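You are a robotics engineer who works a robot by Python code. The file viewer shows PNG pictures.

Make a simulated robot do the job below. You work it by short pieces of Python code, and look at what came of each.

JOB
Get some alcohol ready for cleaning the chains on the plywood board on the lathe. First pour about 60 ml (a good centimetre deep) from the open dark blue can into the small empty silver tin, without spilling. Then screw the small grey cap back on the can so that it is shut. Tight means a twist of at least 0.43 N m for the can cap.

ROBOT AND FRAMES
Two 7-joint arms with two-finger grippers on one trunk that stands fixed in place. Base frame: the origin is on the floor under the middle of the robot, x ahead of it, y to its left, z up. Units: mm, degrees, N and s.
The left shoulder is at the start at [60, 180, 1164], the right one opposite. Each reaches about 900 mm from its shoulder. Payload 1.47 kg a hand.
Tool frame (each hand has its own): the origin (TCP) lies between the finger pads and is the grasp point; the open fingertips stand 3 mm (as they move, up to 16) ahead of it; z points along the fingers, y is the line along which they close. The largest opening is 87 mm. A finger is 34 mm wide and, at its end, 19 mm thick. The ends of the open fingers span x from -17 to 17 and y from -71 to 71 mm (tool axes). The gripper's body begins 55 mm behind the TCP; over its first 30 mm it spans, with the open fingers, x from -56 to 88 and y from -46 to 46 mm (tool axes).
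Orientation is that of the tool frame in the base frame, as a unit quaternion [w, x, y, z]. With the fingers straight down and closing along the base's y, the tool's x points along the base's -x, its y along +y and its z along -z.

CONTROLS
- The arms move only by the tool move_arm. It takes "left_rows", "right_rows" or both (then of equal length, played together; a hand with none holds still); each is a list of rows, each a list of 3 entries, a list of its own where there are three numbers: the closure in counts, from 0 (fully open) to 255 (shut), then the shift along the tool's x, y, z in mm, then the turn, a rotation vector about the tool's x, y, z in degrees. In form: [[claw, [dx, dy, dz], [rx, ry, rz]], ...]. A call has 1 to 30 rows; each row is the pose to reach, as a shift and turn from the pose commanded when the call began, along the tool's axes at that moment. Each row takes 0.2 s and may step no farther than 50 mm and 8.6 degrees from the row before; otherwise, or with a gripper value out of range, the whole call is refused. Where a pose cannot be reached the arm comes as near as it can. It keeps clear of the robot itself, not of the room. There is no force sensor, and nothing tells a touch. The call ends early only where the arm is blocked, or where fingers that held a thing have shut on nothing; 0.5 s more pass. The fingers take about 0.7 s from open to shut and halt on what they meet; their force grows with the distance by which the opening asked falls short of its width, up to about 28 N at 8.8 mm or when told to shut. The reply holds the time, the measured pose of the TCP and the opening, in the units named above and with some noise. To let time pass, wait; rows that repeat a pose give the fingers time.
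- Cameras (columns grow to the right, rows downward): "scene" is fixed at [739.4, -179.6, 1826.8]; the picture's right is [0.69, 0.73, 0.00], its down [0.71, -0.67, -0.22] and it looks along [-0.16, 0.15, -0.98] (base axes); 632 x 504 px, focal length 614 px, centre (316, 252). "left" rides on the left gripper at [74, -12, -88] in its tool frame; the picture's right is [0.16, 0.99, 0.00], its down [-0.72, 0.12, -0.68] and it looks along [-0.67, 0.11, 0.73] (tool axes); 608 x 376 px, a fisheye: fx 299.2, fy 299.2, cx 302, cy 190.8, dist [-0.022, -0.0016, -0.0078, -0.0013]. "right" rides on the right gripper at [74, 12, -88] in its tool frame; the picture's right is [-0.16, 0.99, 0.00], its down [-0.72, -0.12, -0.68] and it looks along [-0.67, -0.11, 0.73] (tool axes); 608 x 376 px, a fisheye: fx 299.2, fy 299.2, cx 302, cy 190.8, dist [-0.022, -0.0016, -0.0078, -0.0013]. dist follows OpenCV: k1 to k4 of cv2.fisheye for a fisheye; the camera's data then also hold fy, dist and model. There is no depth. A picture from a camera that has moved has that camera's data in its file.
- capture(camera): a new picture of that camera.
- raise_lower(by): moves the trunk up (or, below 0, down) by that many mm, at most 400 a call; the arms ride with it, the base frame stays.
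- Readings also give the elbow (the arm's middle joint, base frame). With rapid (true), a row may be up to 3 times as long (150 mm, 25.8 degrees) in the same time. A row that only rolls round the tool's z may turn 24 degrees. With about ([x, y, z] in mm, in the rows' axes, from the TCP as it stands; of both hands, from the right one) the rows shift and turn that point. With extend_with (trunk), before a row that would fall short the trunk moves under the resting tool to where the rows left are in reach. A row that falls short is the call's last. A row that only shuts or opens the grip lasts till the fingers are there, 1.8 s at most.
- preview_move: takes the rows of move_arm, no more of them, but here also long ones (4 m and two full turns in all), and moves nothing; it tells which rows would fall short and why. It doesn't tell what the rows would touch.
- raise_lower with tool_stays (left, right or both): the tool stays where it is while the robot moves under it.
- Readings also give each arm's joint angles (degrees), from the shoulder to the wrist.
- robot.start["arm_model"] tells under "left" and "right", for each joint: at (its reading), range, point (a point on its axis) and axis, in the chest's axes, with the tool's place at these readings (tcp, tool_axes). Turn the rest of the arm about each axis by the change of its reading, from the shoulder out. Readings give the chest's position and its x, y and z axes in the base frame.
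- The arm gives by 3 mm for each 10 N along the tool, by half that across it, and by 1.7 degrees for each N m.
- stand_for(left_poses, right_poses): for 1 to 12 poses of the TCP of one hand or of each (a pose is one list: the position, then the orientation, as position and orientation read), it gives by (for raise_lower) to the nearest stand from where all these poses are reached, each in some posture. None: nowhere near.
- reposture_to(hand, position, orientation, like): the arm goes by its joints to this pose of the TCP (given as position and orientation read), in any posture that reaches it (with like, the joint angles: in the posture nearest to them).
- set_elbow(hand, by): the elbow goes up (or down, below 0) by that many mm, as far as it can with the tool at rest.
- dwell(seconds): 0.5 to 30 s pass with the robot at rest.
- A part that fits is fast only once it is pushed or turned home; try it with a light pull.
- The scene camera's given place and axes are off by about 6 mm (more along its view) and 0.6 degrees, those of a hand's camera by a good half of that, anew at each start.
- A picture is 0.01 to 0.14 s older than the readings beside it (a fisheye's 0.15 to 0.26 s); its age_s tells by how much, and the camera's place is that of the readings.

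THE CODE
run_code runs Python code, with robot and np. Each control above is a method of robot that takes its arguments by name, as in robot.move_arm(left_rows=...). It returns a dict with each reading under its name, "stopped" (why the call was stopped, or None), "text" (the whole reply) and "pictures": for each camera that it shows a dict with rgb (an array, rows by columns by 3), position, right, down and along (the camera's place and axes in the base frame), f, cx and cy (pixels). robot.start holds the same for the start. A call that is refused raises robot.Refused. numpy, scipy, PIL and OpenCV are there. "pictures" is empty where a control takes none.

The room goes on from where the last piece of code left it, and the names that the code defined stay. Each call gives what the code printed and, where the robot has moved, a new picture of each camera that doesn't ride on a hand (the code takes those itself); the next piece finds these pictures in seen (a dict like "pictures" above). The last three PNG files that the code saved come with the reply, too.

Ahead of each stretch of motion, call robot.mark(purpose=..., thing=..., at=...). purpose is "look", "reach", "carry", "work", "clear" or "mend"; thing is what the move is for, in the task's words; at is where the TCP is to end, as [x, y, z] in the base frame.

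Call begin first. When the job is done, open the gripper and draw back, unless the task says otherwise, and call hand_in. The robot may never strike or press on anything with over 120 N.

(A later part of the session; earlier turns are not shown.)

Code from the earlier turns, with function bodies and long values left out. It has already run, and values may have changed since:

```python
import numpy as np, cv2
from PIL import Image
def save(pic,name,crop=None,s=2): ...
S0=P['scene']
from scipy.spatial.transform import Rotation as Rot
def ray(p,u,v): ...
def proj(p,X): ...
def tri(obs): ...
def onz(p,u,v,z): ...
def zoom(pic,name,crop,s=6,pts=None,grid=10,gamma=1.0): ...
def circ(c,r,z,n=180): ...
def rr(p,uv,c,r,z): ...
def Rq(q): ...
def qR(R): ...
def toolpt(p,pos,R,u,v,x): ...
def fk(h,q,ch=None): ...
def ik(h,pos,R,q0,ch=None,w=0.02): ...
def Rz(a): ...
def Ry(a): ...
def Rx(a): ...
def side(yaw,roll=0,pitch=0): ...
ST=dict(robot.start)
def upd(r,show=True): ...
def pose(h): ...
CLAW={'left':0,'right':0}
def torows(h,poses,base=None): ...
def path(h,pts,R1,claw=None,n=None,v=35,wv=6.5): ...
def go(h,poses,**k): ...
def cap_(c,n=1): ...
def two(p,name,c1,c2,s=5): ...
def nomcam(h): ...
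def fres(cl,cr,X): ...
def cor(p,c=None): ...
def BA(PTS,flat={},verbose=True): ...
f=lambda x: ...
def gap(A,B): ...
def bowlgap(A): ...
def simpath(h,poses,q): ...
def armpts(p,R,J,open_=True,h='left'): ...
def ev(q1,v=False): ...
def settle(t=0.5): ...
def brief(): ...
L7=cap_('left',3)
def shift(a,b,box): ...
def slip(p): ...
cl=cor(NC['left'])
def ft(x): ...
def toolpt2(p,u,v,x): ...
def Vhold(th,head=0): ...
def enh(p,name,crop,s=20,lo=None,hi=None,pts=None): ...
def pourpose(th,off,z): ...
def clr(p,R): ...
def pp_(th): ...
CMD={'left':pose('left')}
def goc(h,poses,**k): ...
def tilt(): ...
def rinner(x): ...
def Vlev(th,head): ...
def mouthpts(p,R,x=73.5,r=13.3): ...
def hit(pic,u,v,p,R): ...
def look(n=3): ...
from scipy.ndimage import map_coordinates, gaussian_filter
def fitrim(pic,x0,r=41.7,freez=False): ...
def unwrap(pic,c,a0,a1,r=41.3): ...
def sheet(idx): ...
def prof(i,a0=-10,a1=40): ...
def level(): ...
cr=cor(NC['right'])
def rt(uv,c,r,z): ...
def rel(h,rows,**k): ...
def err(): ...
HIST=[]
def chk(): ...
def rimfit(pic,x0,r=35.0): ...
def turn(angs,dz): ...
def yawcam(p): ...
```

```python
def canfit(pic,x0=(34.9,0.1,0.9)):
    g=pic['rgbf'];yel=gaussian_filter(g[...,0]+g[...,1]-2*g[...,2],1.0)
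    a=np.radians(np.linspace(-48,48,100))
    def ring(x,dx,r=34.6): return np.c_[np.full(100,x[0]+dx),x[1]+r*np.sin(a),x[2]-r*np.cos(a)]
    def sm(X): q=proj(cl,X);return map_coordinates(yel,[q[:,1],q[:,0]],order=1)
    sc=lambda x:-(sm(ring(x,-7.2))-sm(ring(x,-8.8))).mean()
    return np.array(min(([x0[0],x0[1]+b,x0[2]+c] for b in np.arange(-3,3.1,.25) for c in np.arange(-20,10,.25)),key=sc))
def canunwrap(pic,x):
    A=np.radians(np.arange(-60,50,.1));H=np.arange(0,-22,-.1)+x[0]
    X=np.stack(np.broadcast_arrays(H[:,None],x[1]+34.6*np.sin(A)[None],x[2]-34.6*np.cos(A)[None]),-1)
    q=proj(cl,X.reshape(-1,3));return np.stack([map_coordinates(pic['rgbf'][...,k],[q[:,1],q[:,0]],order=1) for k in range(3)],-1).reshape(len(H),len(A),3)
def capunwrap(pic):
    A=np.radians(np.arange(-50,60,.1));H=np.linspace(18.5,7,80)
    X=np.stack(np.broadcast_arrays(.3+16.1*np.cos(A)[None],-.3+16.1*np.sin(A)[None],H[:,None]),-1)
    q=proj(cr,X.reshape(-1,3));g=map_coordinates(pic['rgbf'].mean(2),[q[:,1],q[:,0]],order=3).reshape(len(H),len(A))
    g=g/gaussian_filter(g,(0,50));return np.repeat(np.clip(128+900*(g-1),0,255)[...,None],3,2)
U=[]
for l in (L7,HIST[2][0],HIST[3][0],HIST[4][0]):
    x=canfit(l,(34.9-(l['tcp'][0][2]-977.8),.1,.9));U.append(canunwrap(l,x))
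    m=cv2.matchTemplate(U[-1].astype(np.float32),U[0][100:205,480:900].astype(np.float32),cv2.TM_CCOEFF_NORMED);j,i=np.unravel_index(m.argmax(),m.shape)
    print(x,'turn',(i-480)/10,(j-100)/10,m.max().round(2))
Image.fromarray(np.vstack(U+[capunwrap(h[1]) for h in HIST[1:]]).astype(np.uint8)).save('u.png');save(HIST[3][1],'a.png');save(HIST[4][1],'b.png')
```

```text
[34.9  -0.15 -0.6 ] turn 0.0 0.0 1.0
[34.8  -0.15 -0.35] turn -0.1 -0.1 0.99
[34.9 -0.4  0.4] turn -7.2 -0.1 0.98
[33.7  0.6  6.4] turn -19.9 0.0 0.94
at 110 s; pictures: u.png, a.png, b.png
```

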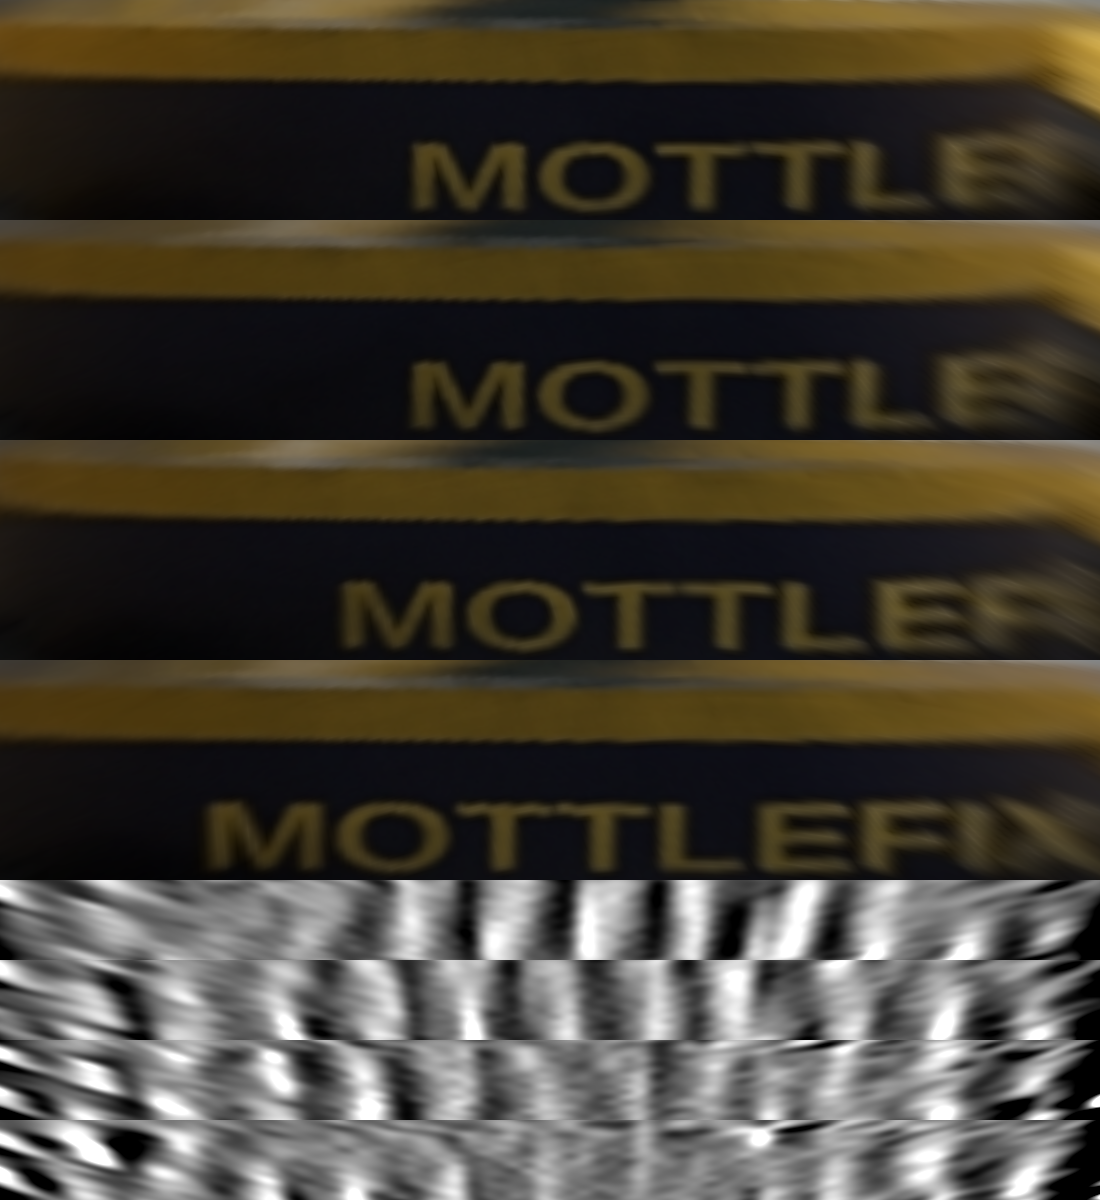

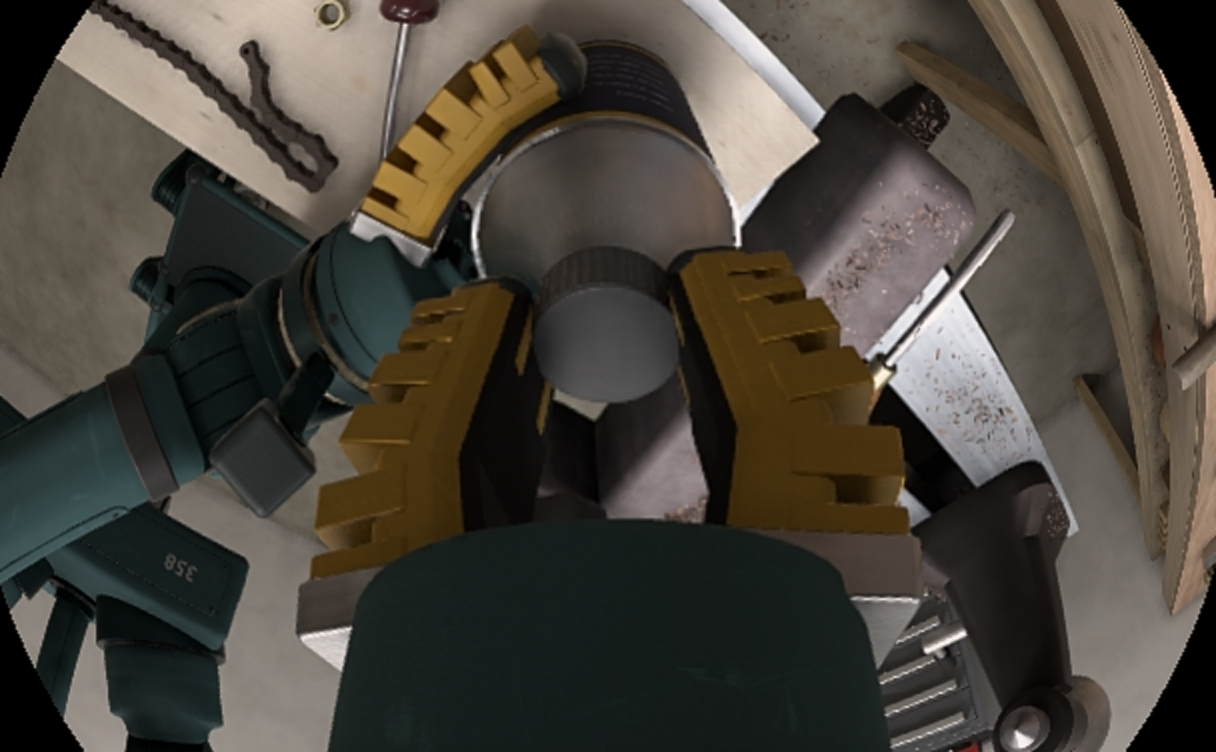

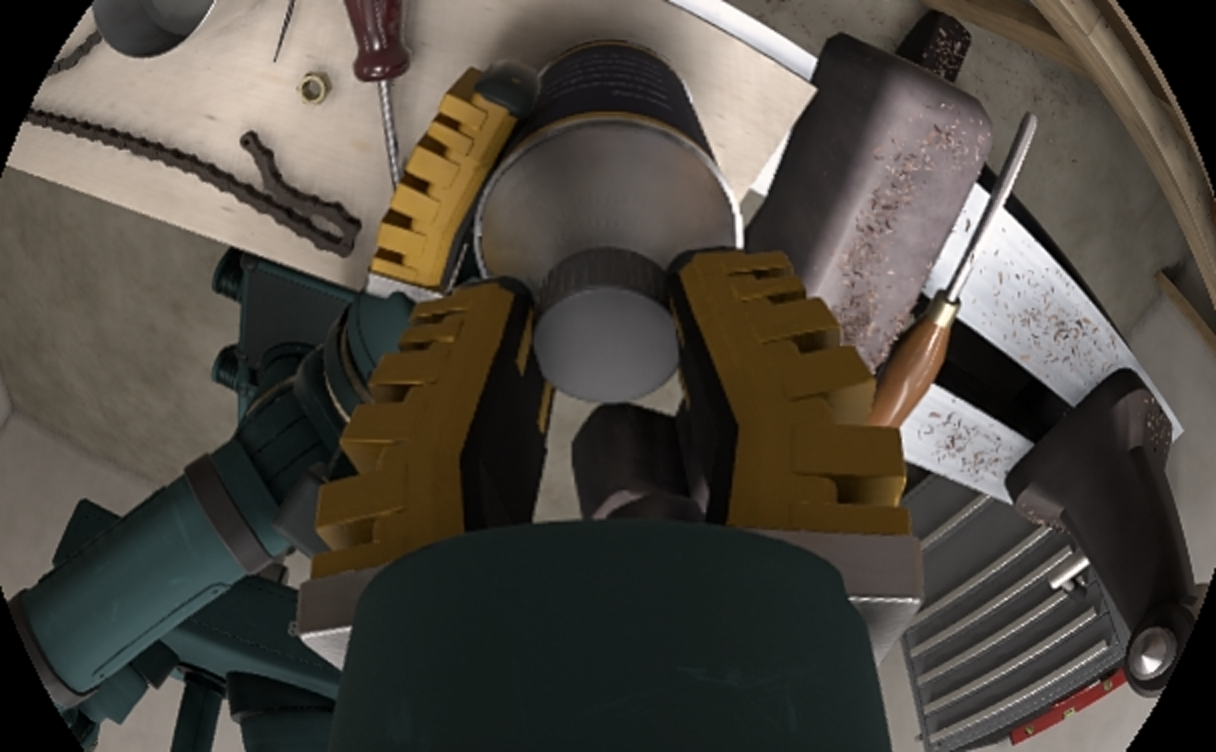

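```python
robot.mark(purpose='mend',thing='dark blue can: deeper hold against turning',at=[736,-196,978])
rel('left',[[0,[0,0,0],[0,0,0]]]);err()
La=cap_('left',3);Ra=cap_('right',3);print(round((yawcam(Ra)+145-80.85+180)%360-180,2),round(yawcam(La),2))
xa=canfit(La,(34.9-(La['tcp'][0][2]-977.8),.1,.9));print(xa)
print('right bg shift',shift(HIST[4][1],Ra,(440,40,560,200)),shift(HIST[4][1],Ra,(60,30,180,130)))
save(La,'l.png');save(Ra,'r.png')
```

```text
right [ 720.8 -190.2 1059.4] meas-cmd [-1.1 -0.   1.1] [0.   0.   0.17] 22.7 j7 143.3
left [ 722.3 -189.6  977.1] meas-cmd [ 0.2  1.1 -0.4] [-0.03 -0.16 -0.04] 87.2 j7 146.6
0.18 -110.03
[35.6   0.35  1.9 ]
right bg shift (2.67, -1.9, 0.99) (1.5, 0.01, 0.99)
at 111 s; pictures: scene, l.png, r.png
```

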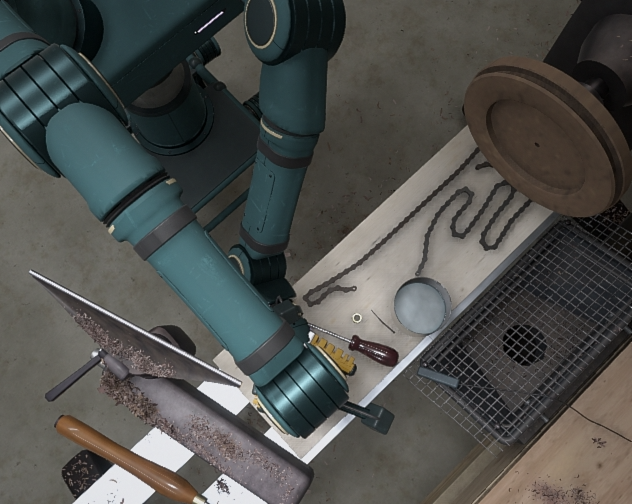

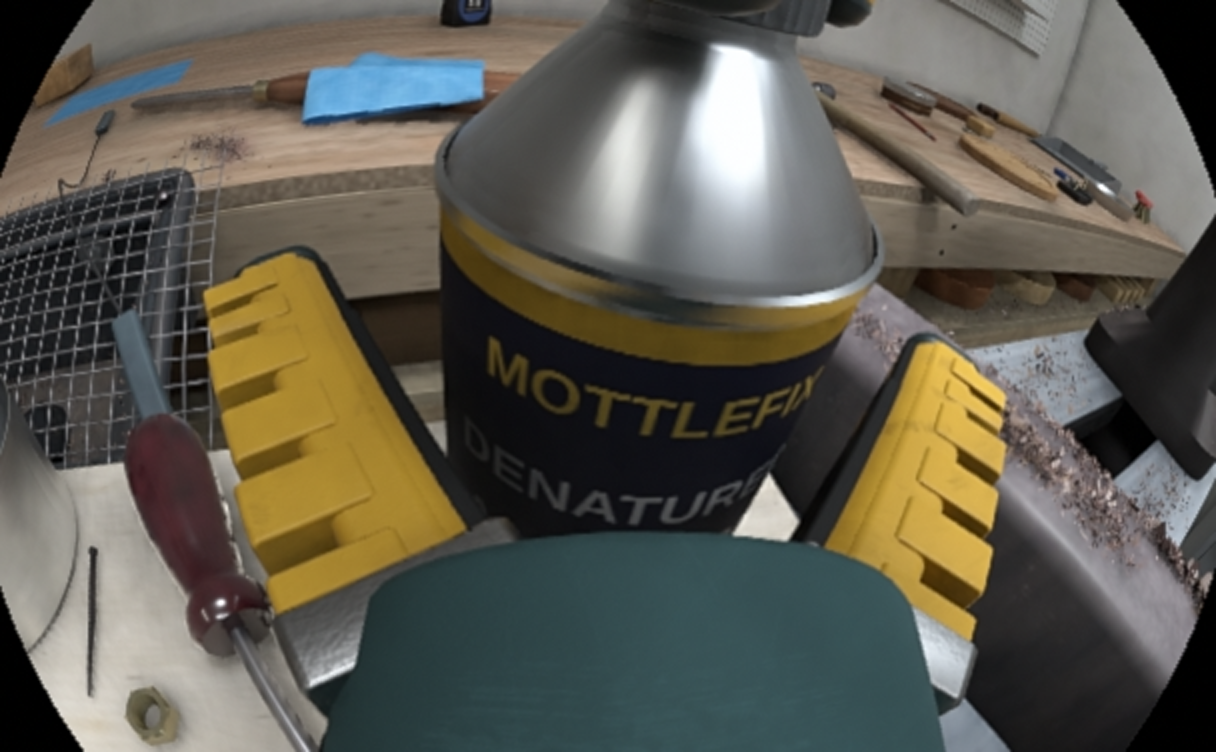

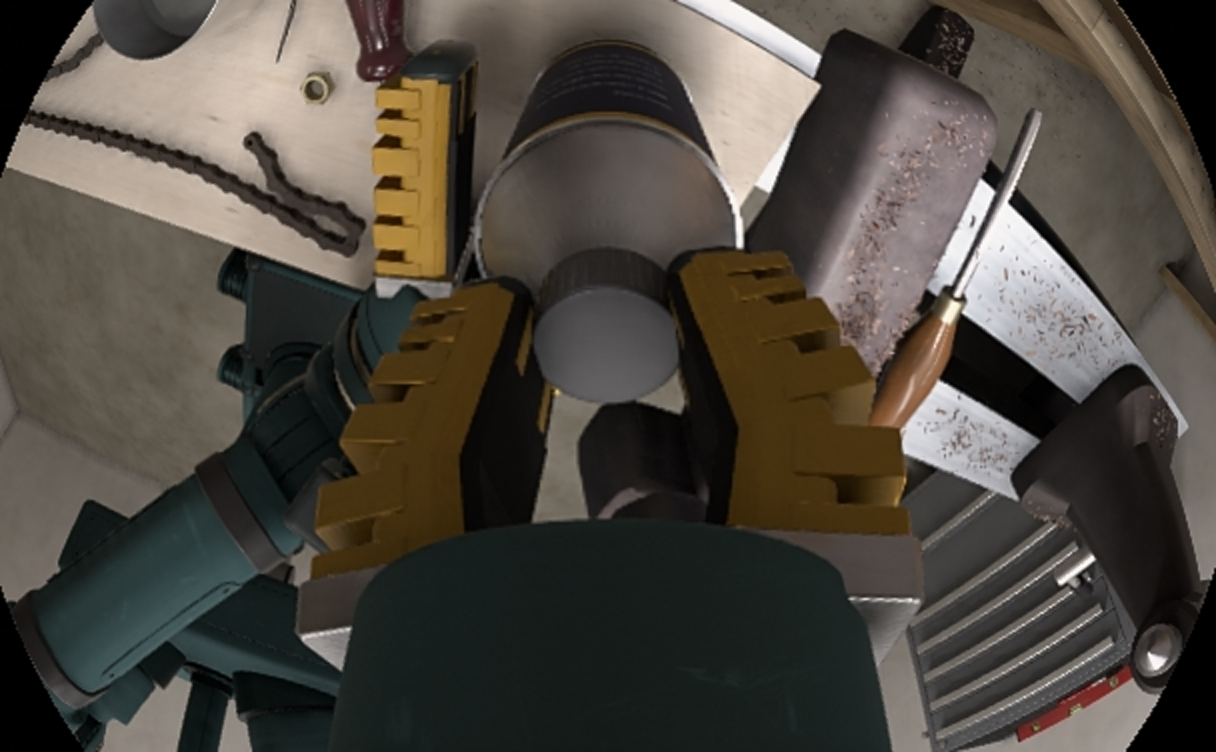

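```python
LR=[[0,[0,.4*f,16*f],[0,0,0]] for f in(.2,.55,.85,1)]+[[255,[0,.4,16],[0,0,0]]]
RR_=[[255,[0,0,-.8*f],[0,0,-22*f]] for f in(.2,.55,.85,1,1)]
upd(robot.move_arm(left_rows=LR,right_rows=RR_),False);print(ST['stopped'])
for h,rows in(('left',LR),('right',RR_)):
    p,R=CMD[h];CMD[h]=(p+R@np.array(rows[-1][1]),R@Rot.from_rotvec(np.radians(rows[-1][2])).as_matrix());CLAW[h]=255
def chk2():
    settle();err();l=cap_('left',3);r=cap_('right',4);HIST.append((l,r))
    cy=np.degrees(np.arctan2(-CMD['right'][1][1,0],-CMD['right'][1][0,0]))
    print('cmd yaw',round(cy,1),'lag R',round((yawcam(r)-cy-80.85+180)%360-180,2),'L',round(yawcam(l)+110,2))
    x=canfit(l,(34.9-(l['tcp'][0][2]-977.8),.1,.9));U.append(canunwrap(l,x))
    m=cv2.matchTemplate(U[-1].astype(np.float32),U[0][100:205,480:900].astype(np.float32),cv2.TM_CCOEFF_NORMED);j,i=np.unravel_index(m.argmax(),m.shape)
    print(x,'can turn',(i-480)/10,(j-100)/10,m.max().round(2));save(l,'l.png');save(r,'r.png')
chk2()
```

```text
None
right [ 720.3 -190.2 1058.9] meas-cmd [-1.6 -0.  -0.2] [-0.26  0.25  0.9 ] 23.1 j7 122.3
left [ 738.3 -196.   977.8] meas-cmd [1.3 0.5 0.3] [-0.04 -0.24 -0.7 ] 73.9 j7 147.0
cmd yaw -123.0 lag R 0.86 L -0.94
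[ 34.9    0.1  -16.35] can turn 1.5 -0.2 0.46
at 114 s; pictures: scene, l.png, r.png
```

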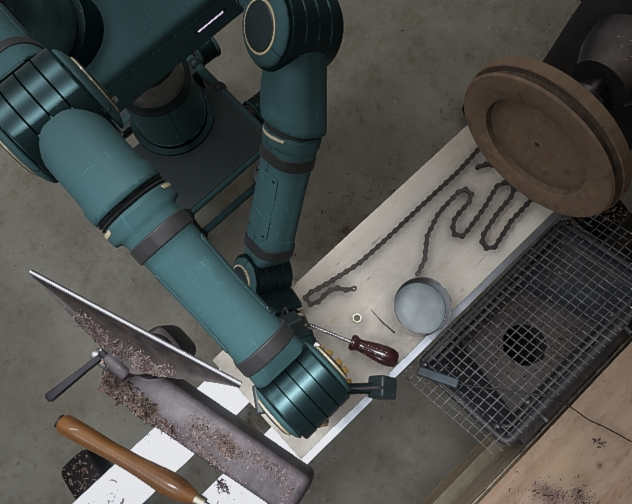

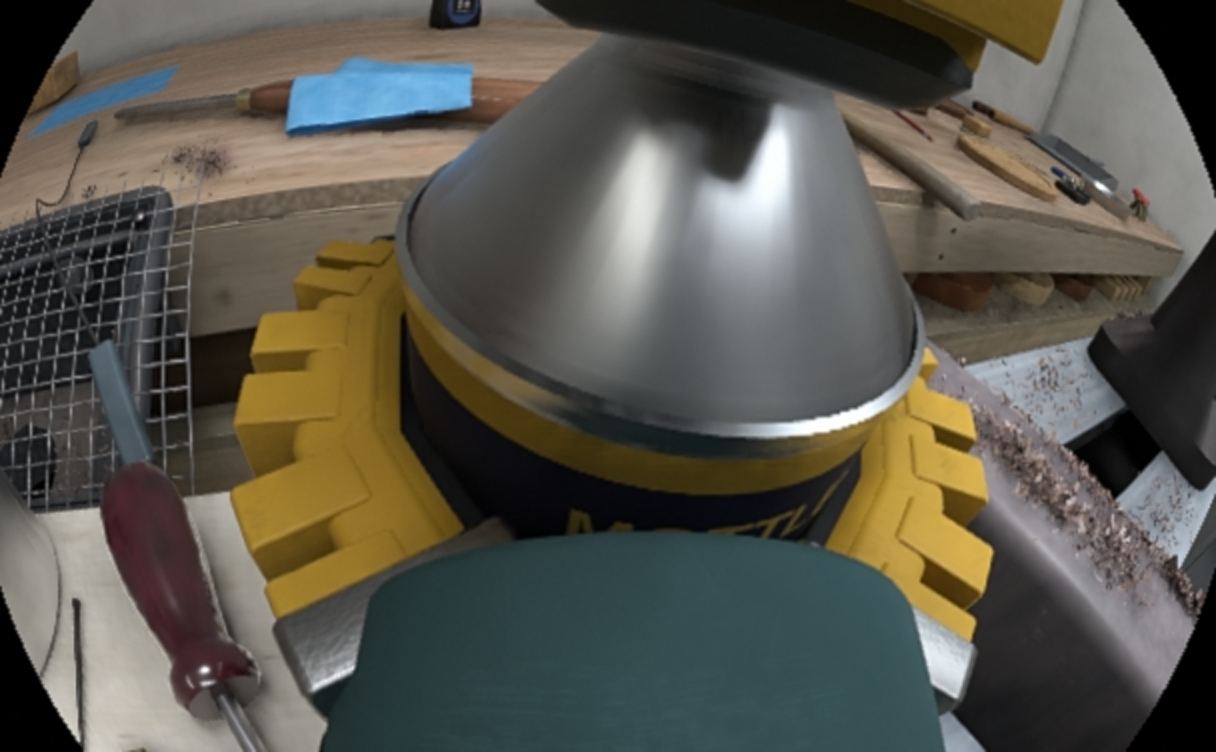

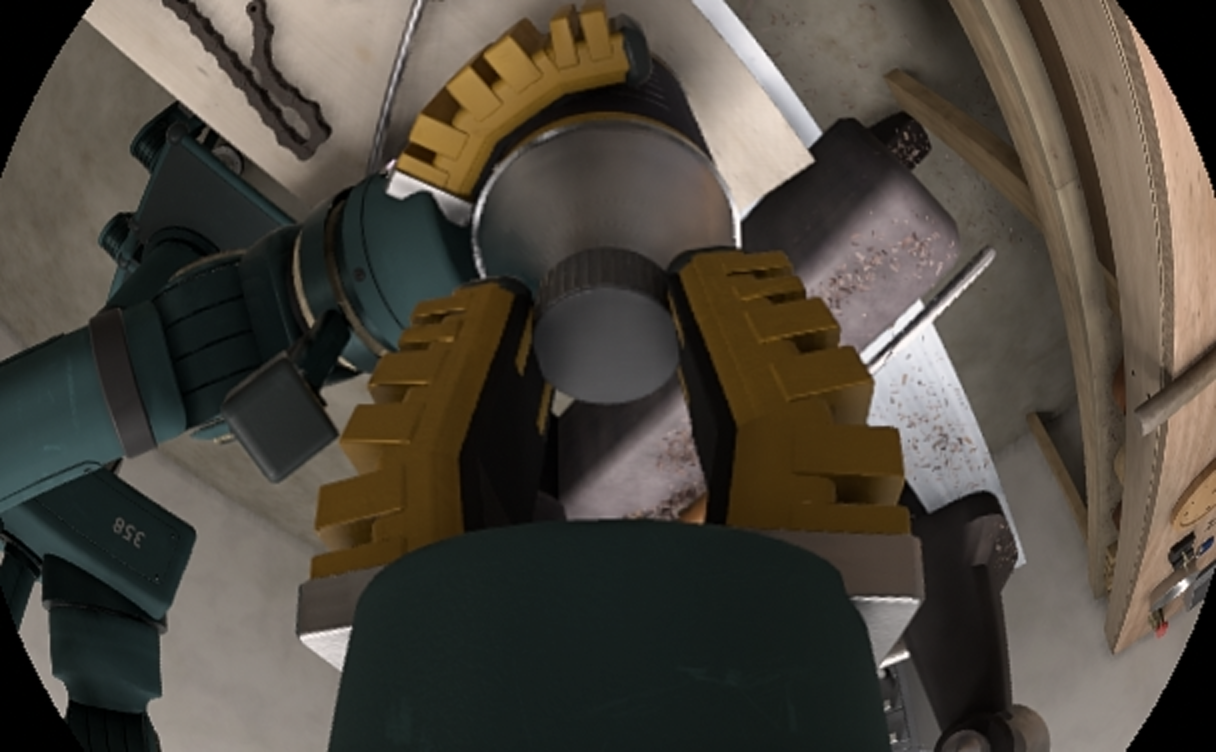

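```python
robot.mark(purpose='work',thing='screw the small grey cap tight',at=[721,-190,1059])
turn([4,9,13,15],0.3);err()
chk2()
def relturn(a,b):
    m=cv2.matchTemplate(U[b].astype(np.float32),U[a][100:150,430:900].astype(np.float32),cv2.TM_CCOEFF_NORMED);j,i=np.unravel_index(m.argmax(),m.shape);print('rel',(i-430)/10,(j-100)/10,m.max().round(2))
relturn(-2,-1)
Image.fromarray(np.vstack(U[-2:]+[capunwrap(h[1]) for h in HIST[-2:]]).astype(np.uint8)).save('u.png')
```

```text
right [ 720.7 -190.3 1058.9] meas-cmd [-1.2 -0.1  0.1] [-0.4   0.09  1.54] 22.0 j7 135.5
left [ 737.2 -195.8  979.2] meas-cmd [0.2 0.7 1.7] [-0.03 -0.16 -1.35] 74.7 j7 147.4
right [ 720.9 -190.2 1058.9] meas-cmd [-1.  -0.   0.1] [-0.4   0.09  1.43] 21.5 j7 135.5
left [ 737.3 -195.8  979.1] meas-cmd [0.3 0.7 1.6] [-0.03 -0.16 -1.35] 74.7 j7 147.4
cmd yaw -138.0 lag R 1.52 L -1.36
[ 33.6   1.1 -14.1] can turn 0.2 0.0 0.53
rel -1.5 0.3 0.93
at 116 s; pictures: scene, l.png, r.png, u.png
```

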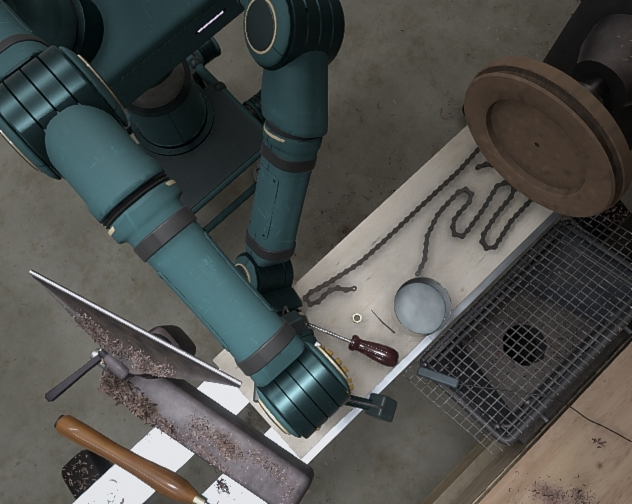

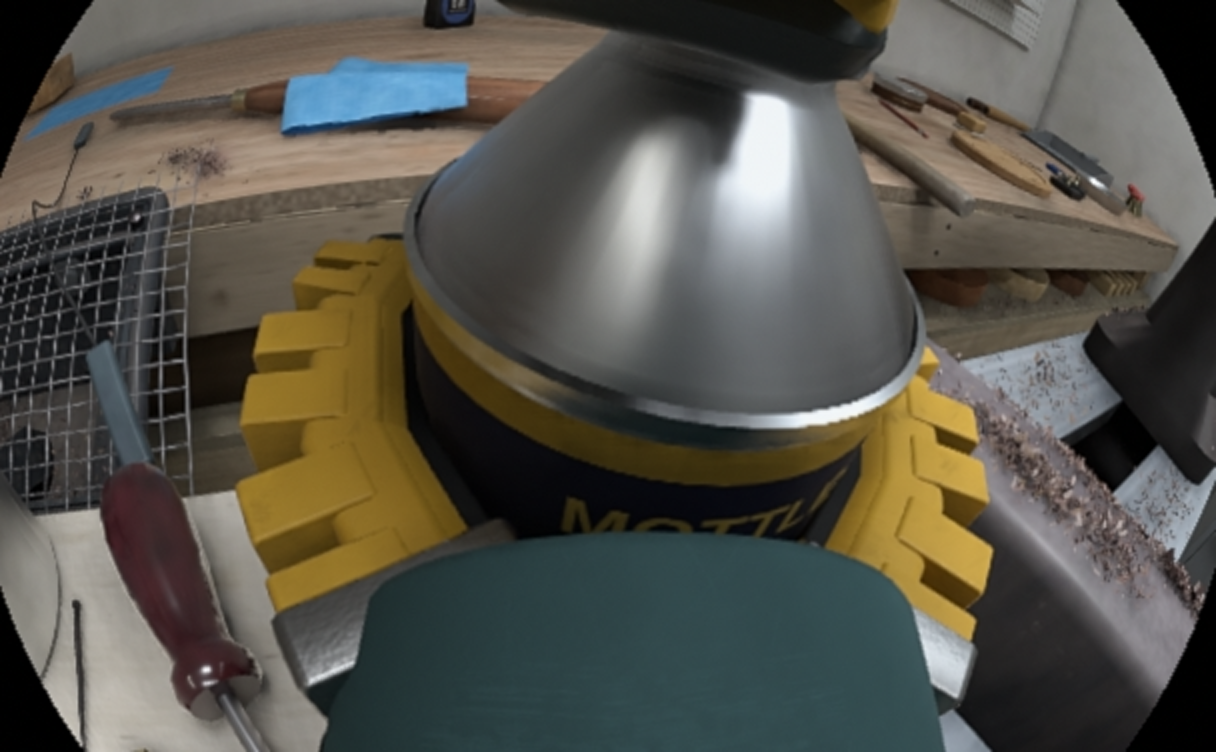

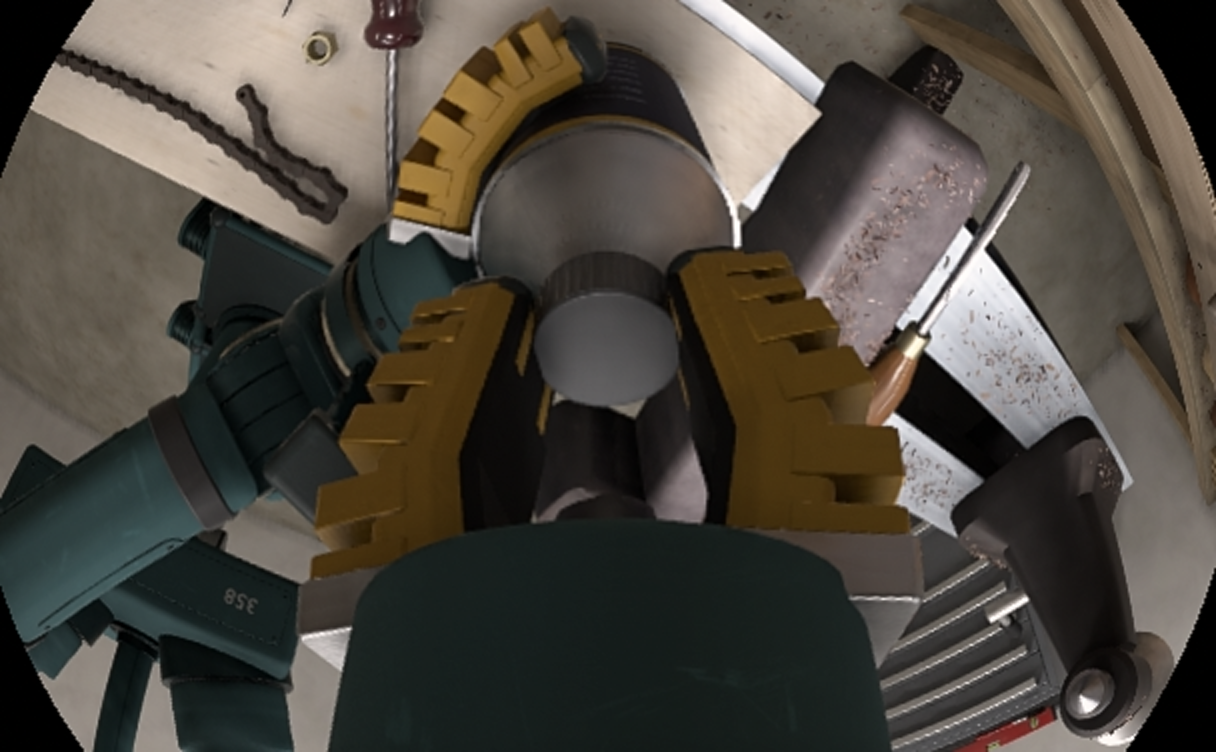

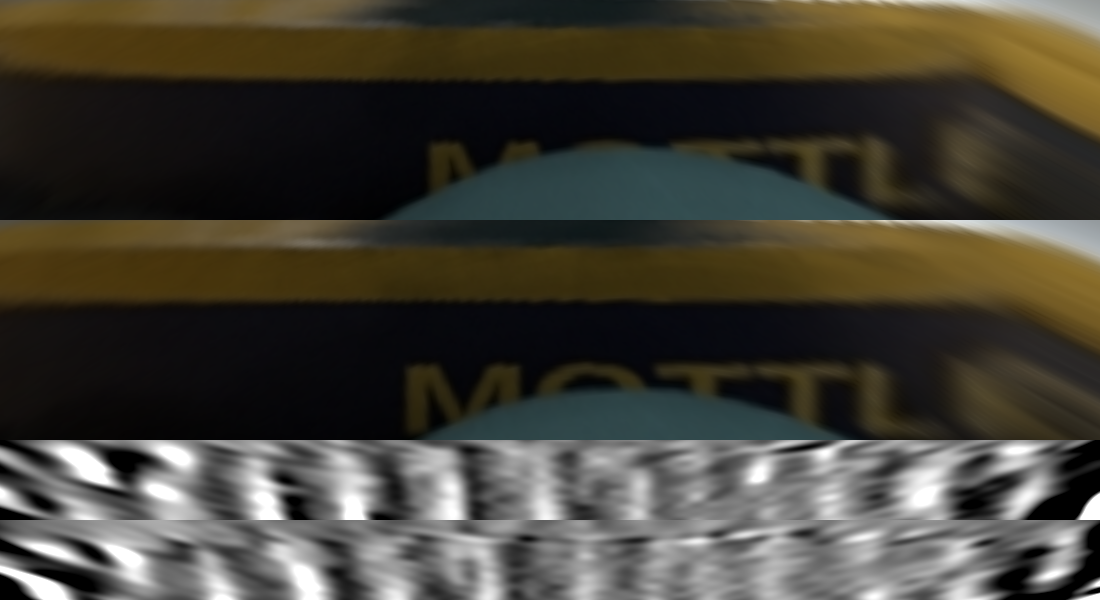

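```python
robot.mark(purpose='clear',thing='capped can',at=[680,-185,1180])
pR,RR1=CMD['right'];pL,RL1=CMD['left']
rp=[(135,pR,RR1)];lp=[(255,pL,RL1)]
for c,d,cl_ in[(135,(0,0,8),255),(135,(0,0,26),255),(135,(0,1,52),110),(110,(-3,2,80),40),(70,(-12,3,102),0),(30,(-24,4,114),0),(0,(-35,5,119),0),(0,(-40,5,121),0)]:
    rp.append((c,pR+d,RR1));lp.append((cl_,pL,RL1))
for b,u in[(6,0),(20,1),(42,5),(68,13),(92,24),(110,33),(120,38)]:
    rp.append(rp[-1]);lp.append((0,pL-b*RL1[:,2]+[0,0,u],RL1))
upd(robot.move_arm(left_rows=torows('left',lp,CMD['left']),right_rows=torows('right',rp,CMD['right'])))
settle(1.0)
Lf=cap_('left',3);Rf=cap_('right',3);Sf=cap_('scene',4)
save(Lf,'l.png');save(Rf,'r.png')
Image.fromarray(np.hstack([cv2.resize(p['rgb'][230:470,240:470],None,fx=3,fy=3,interpolation=2) for p in(S0,Sf)])).save('s.png')
```

```text
time_s: 119.7
left_position: [626.0, -155.6, 1016.1]
left_orientation: [0.123, 0.694, -0.124, 0.698]
left_grip_width: 87.0
left_joint angles: [-13.5, 70.8, 16.4, 103.6, 1.7, -77.5, 145.2]
left_elbow: [401.0, 122.9, 1277.5]
right_position: [682.1, -186.1, 1180.0]
right_orientation: [-0.001, 0.934, 0.357, -0.002]
right_grip_width: 86.8
right_joint angles: [-16.4, 47.9, -23.0, 54.6, -3.2, 80.3, 139.2]
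right_elbow: [345.7, -190.2, 1394.6]
left joints allow a turn about the tool's z of: [150.0, -90.0]
right joints allow a turn about the tool's z of: [40.0, -330.0]
trunk travel left (down, up): [-163.0, 67.0]
chest position: [29.6, -0.0, 1164.8]
chest axes: [[1.0, 0.0, 0.0001], [0.0, 1.0, 0.0], [-0.0001, 0.0, 1.0]]
at 121 s; pictures: scene, l.png, r.png, s.png
```

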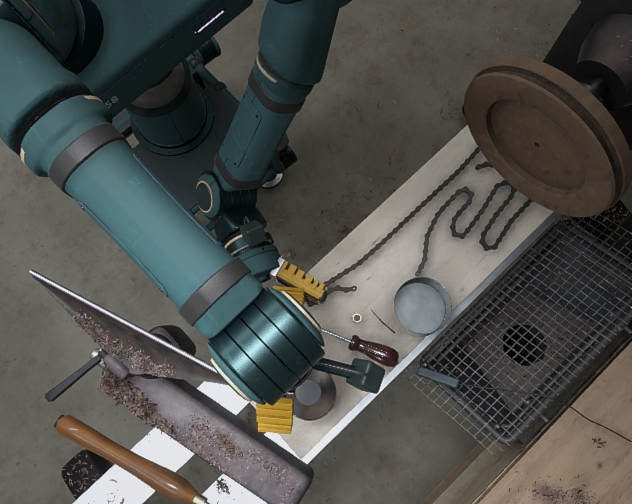

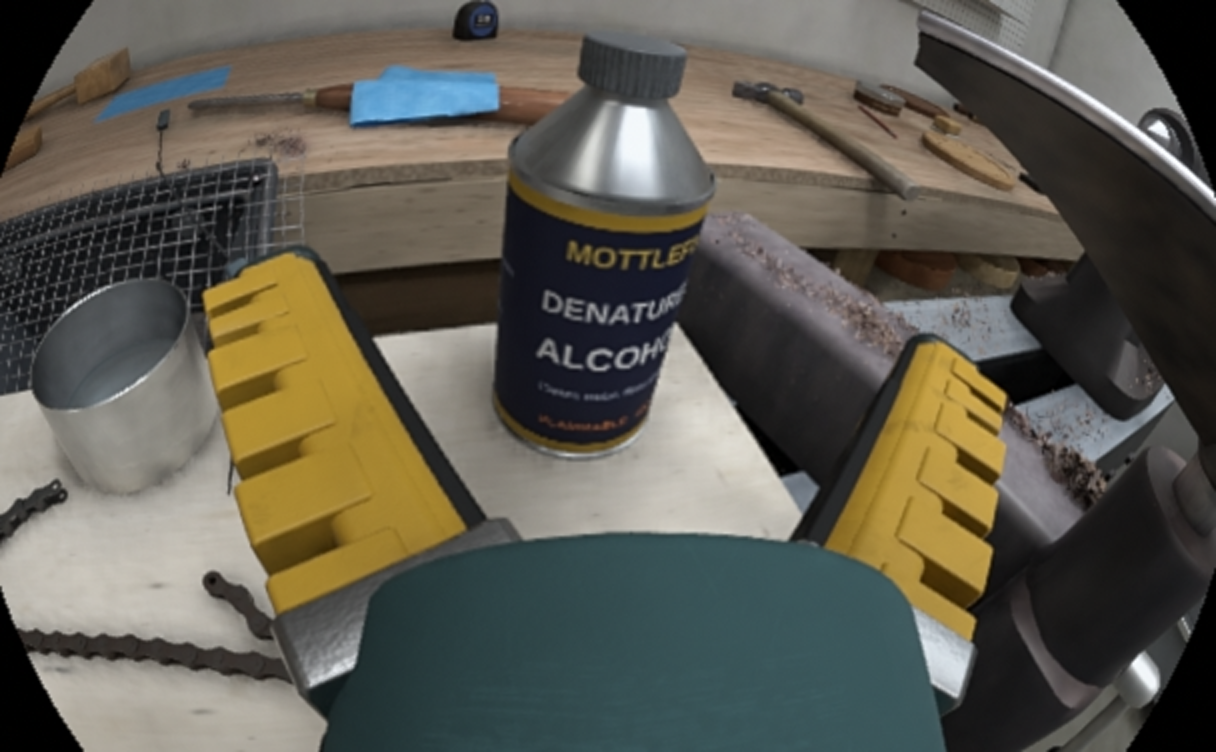

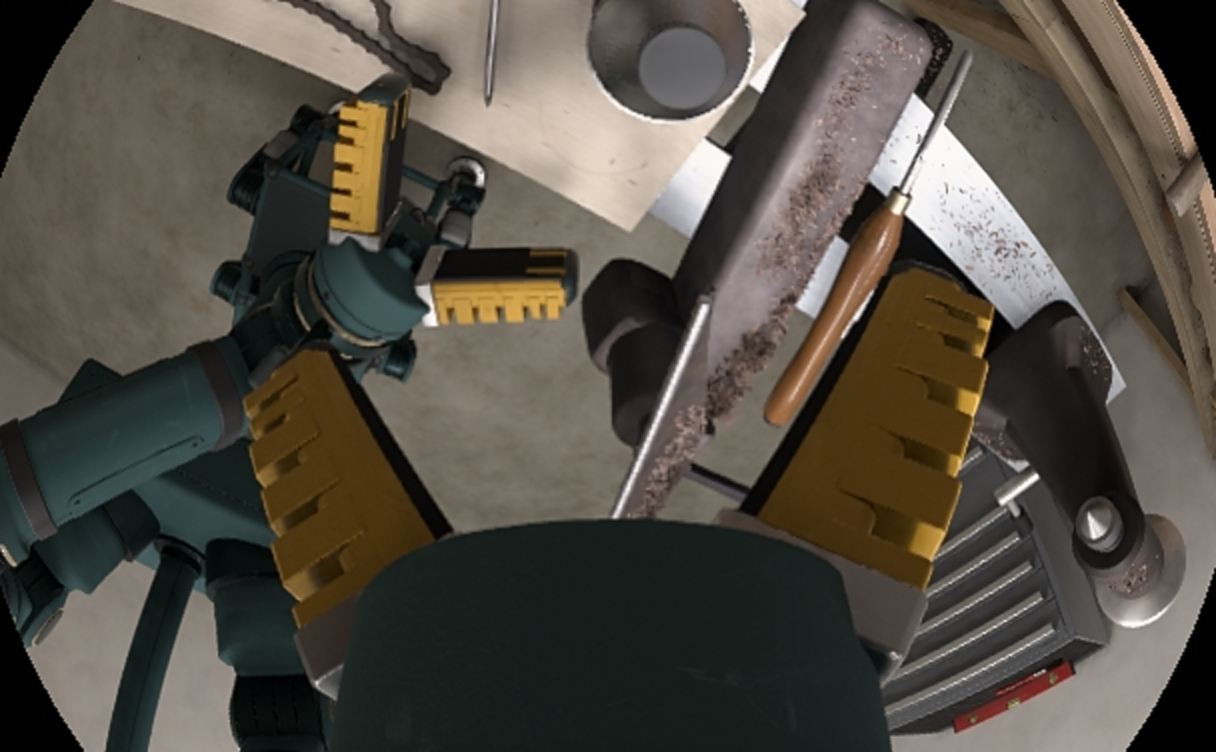

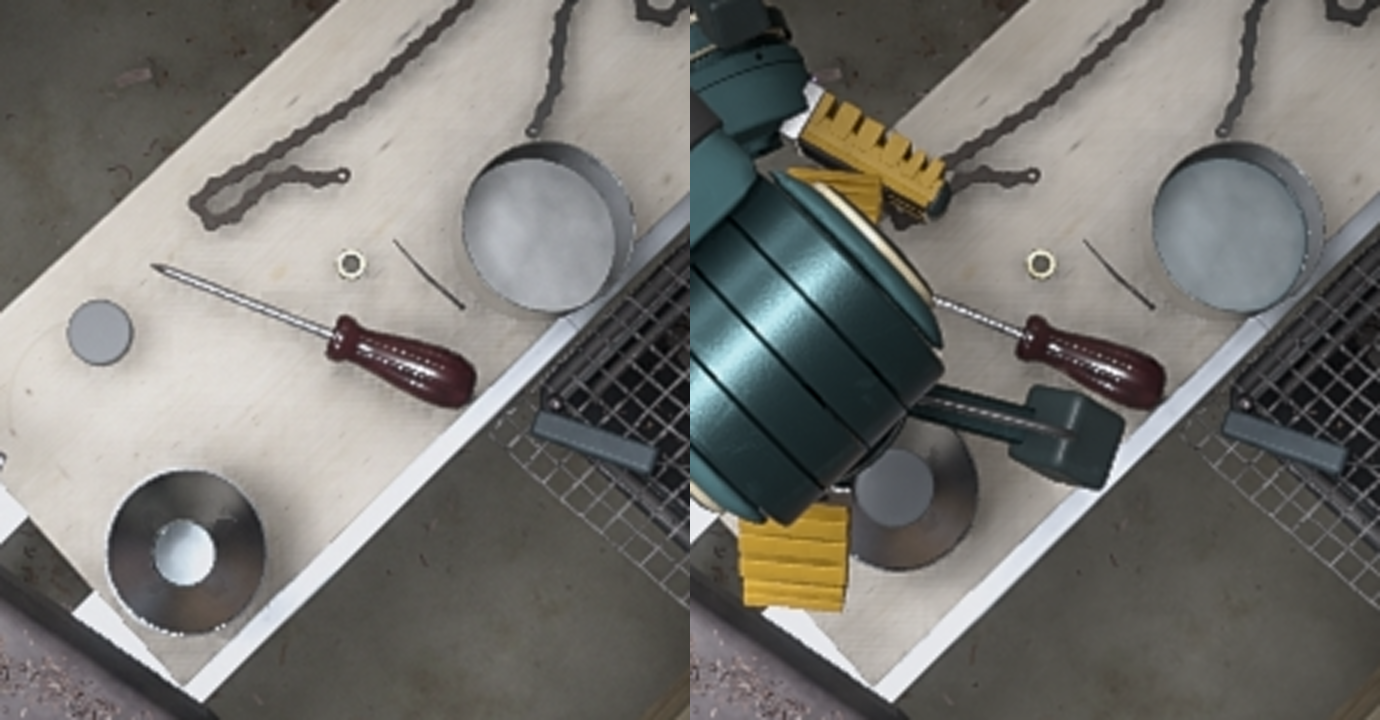

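Request:
hand_in()

```text
Handed in.
```

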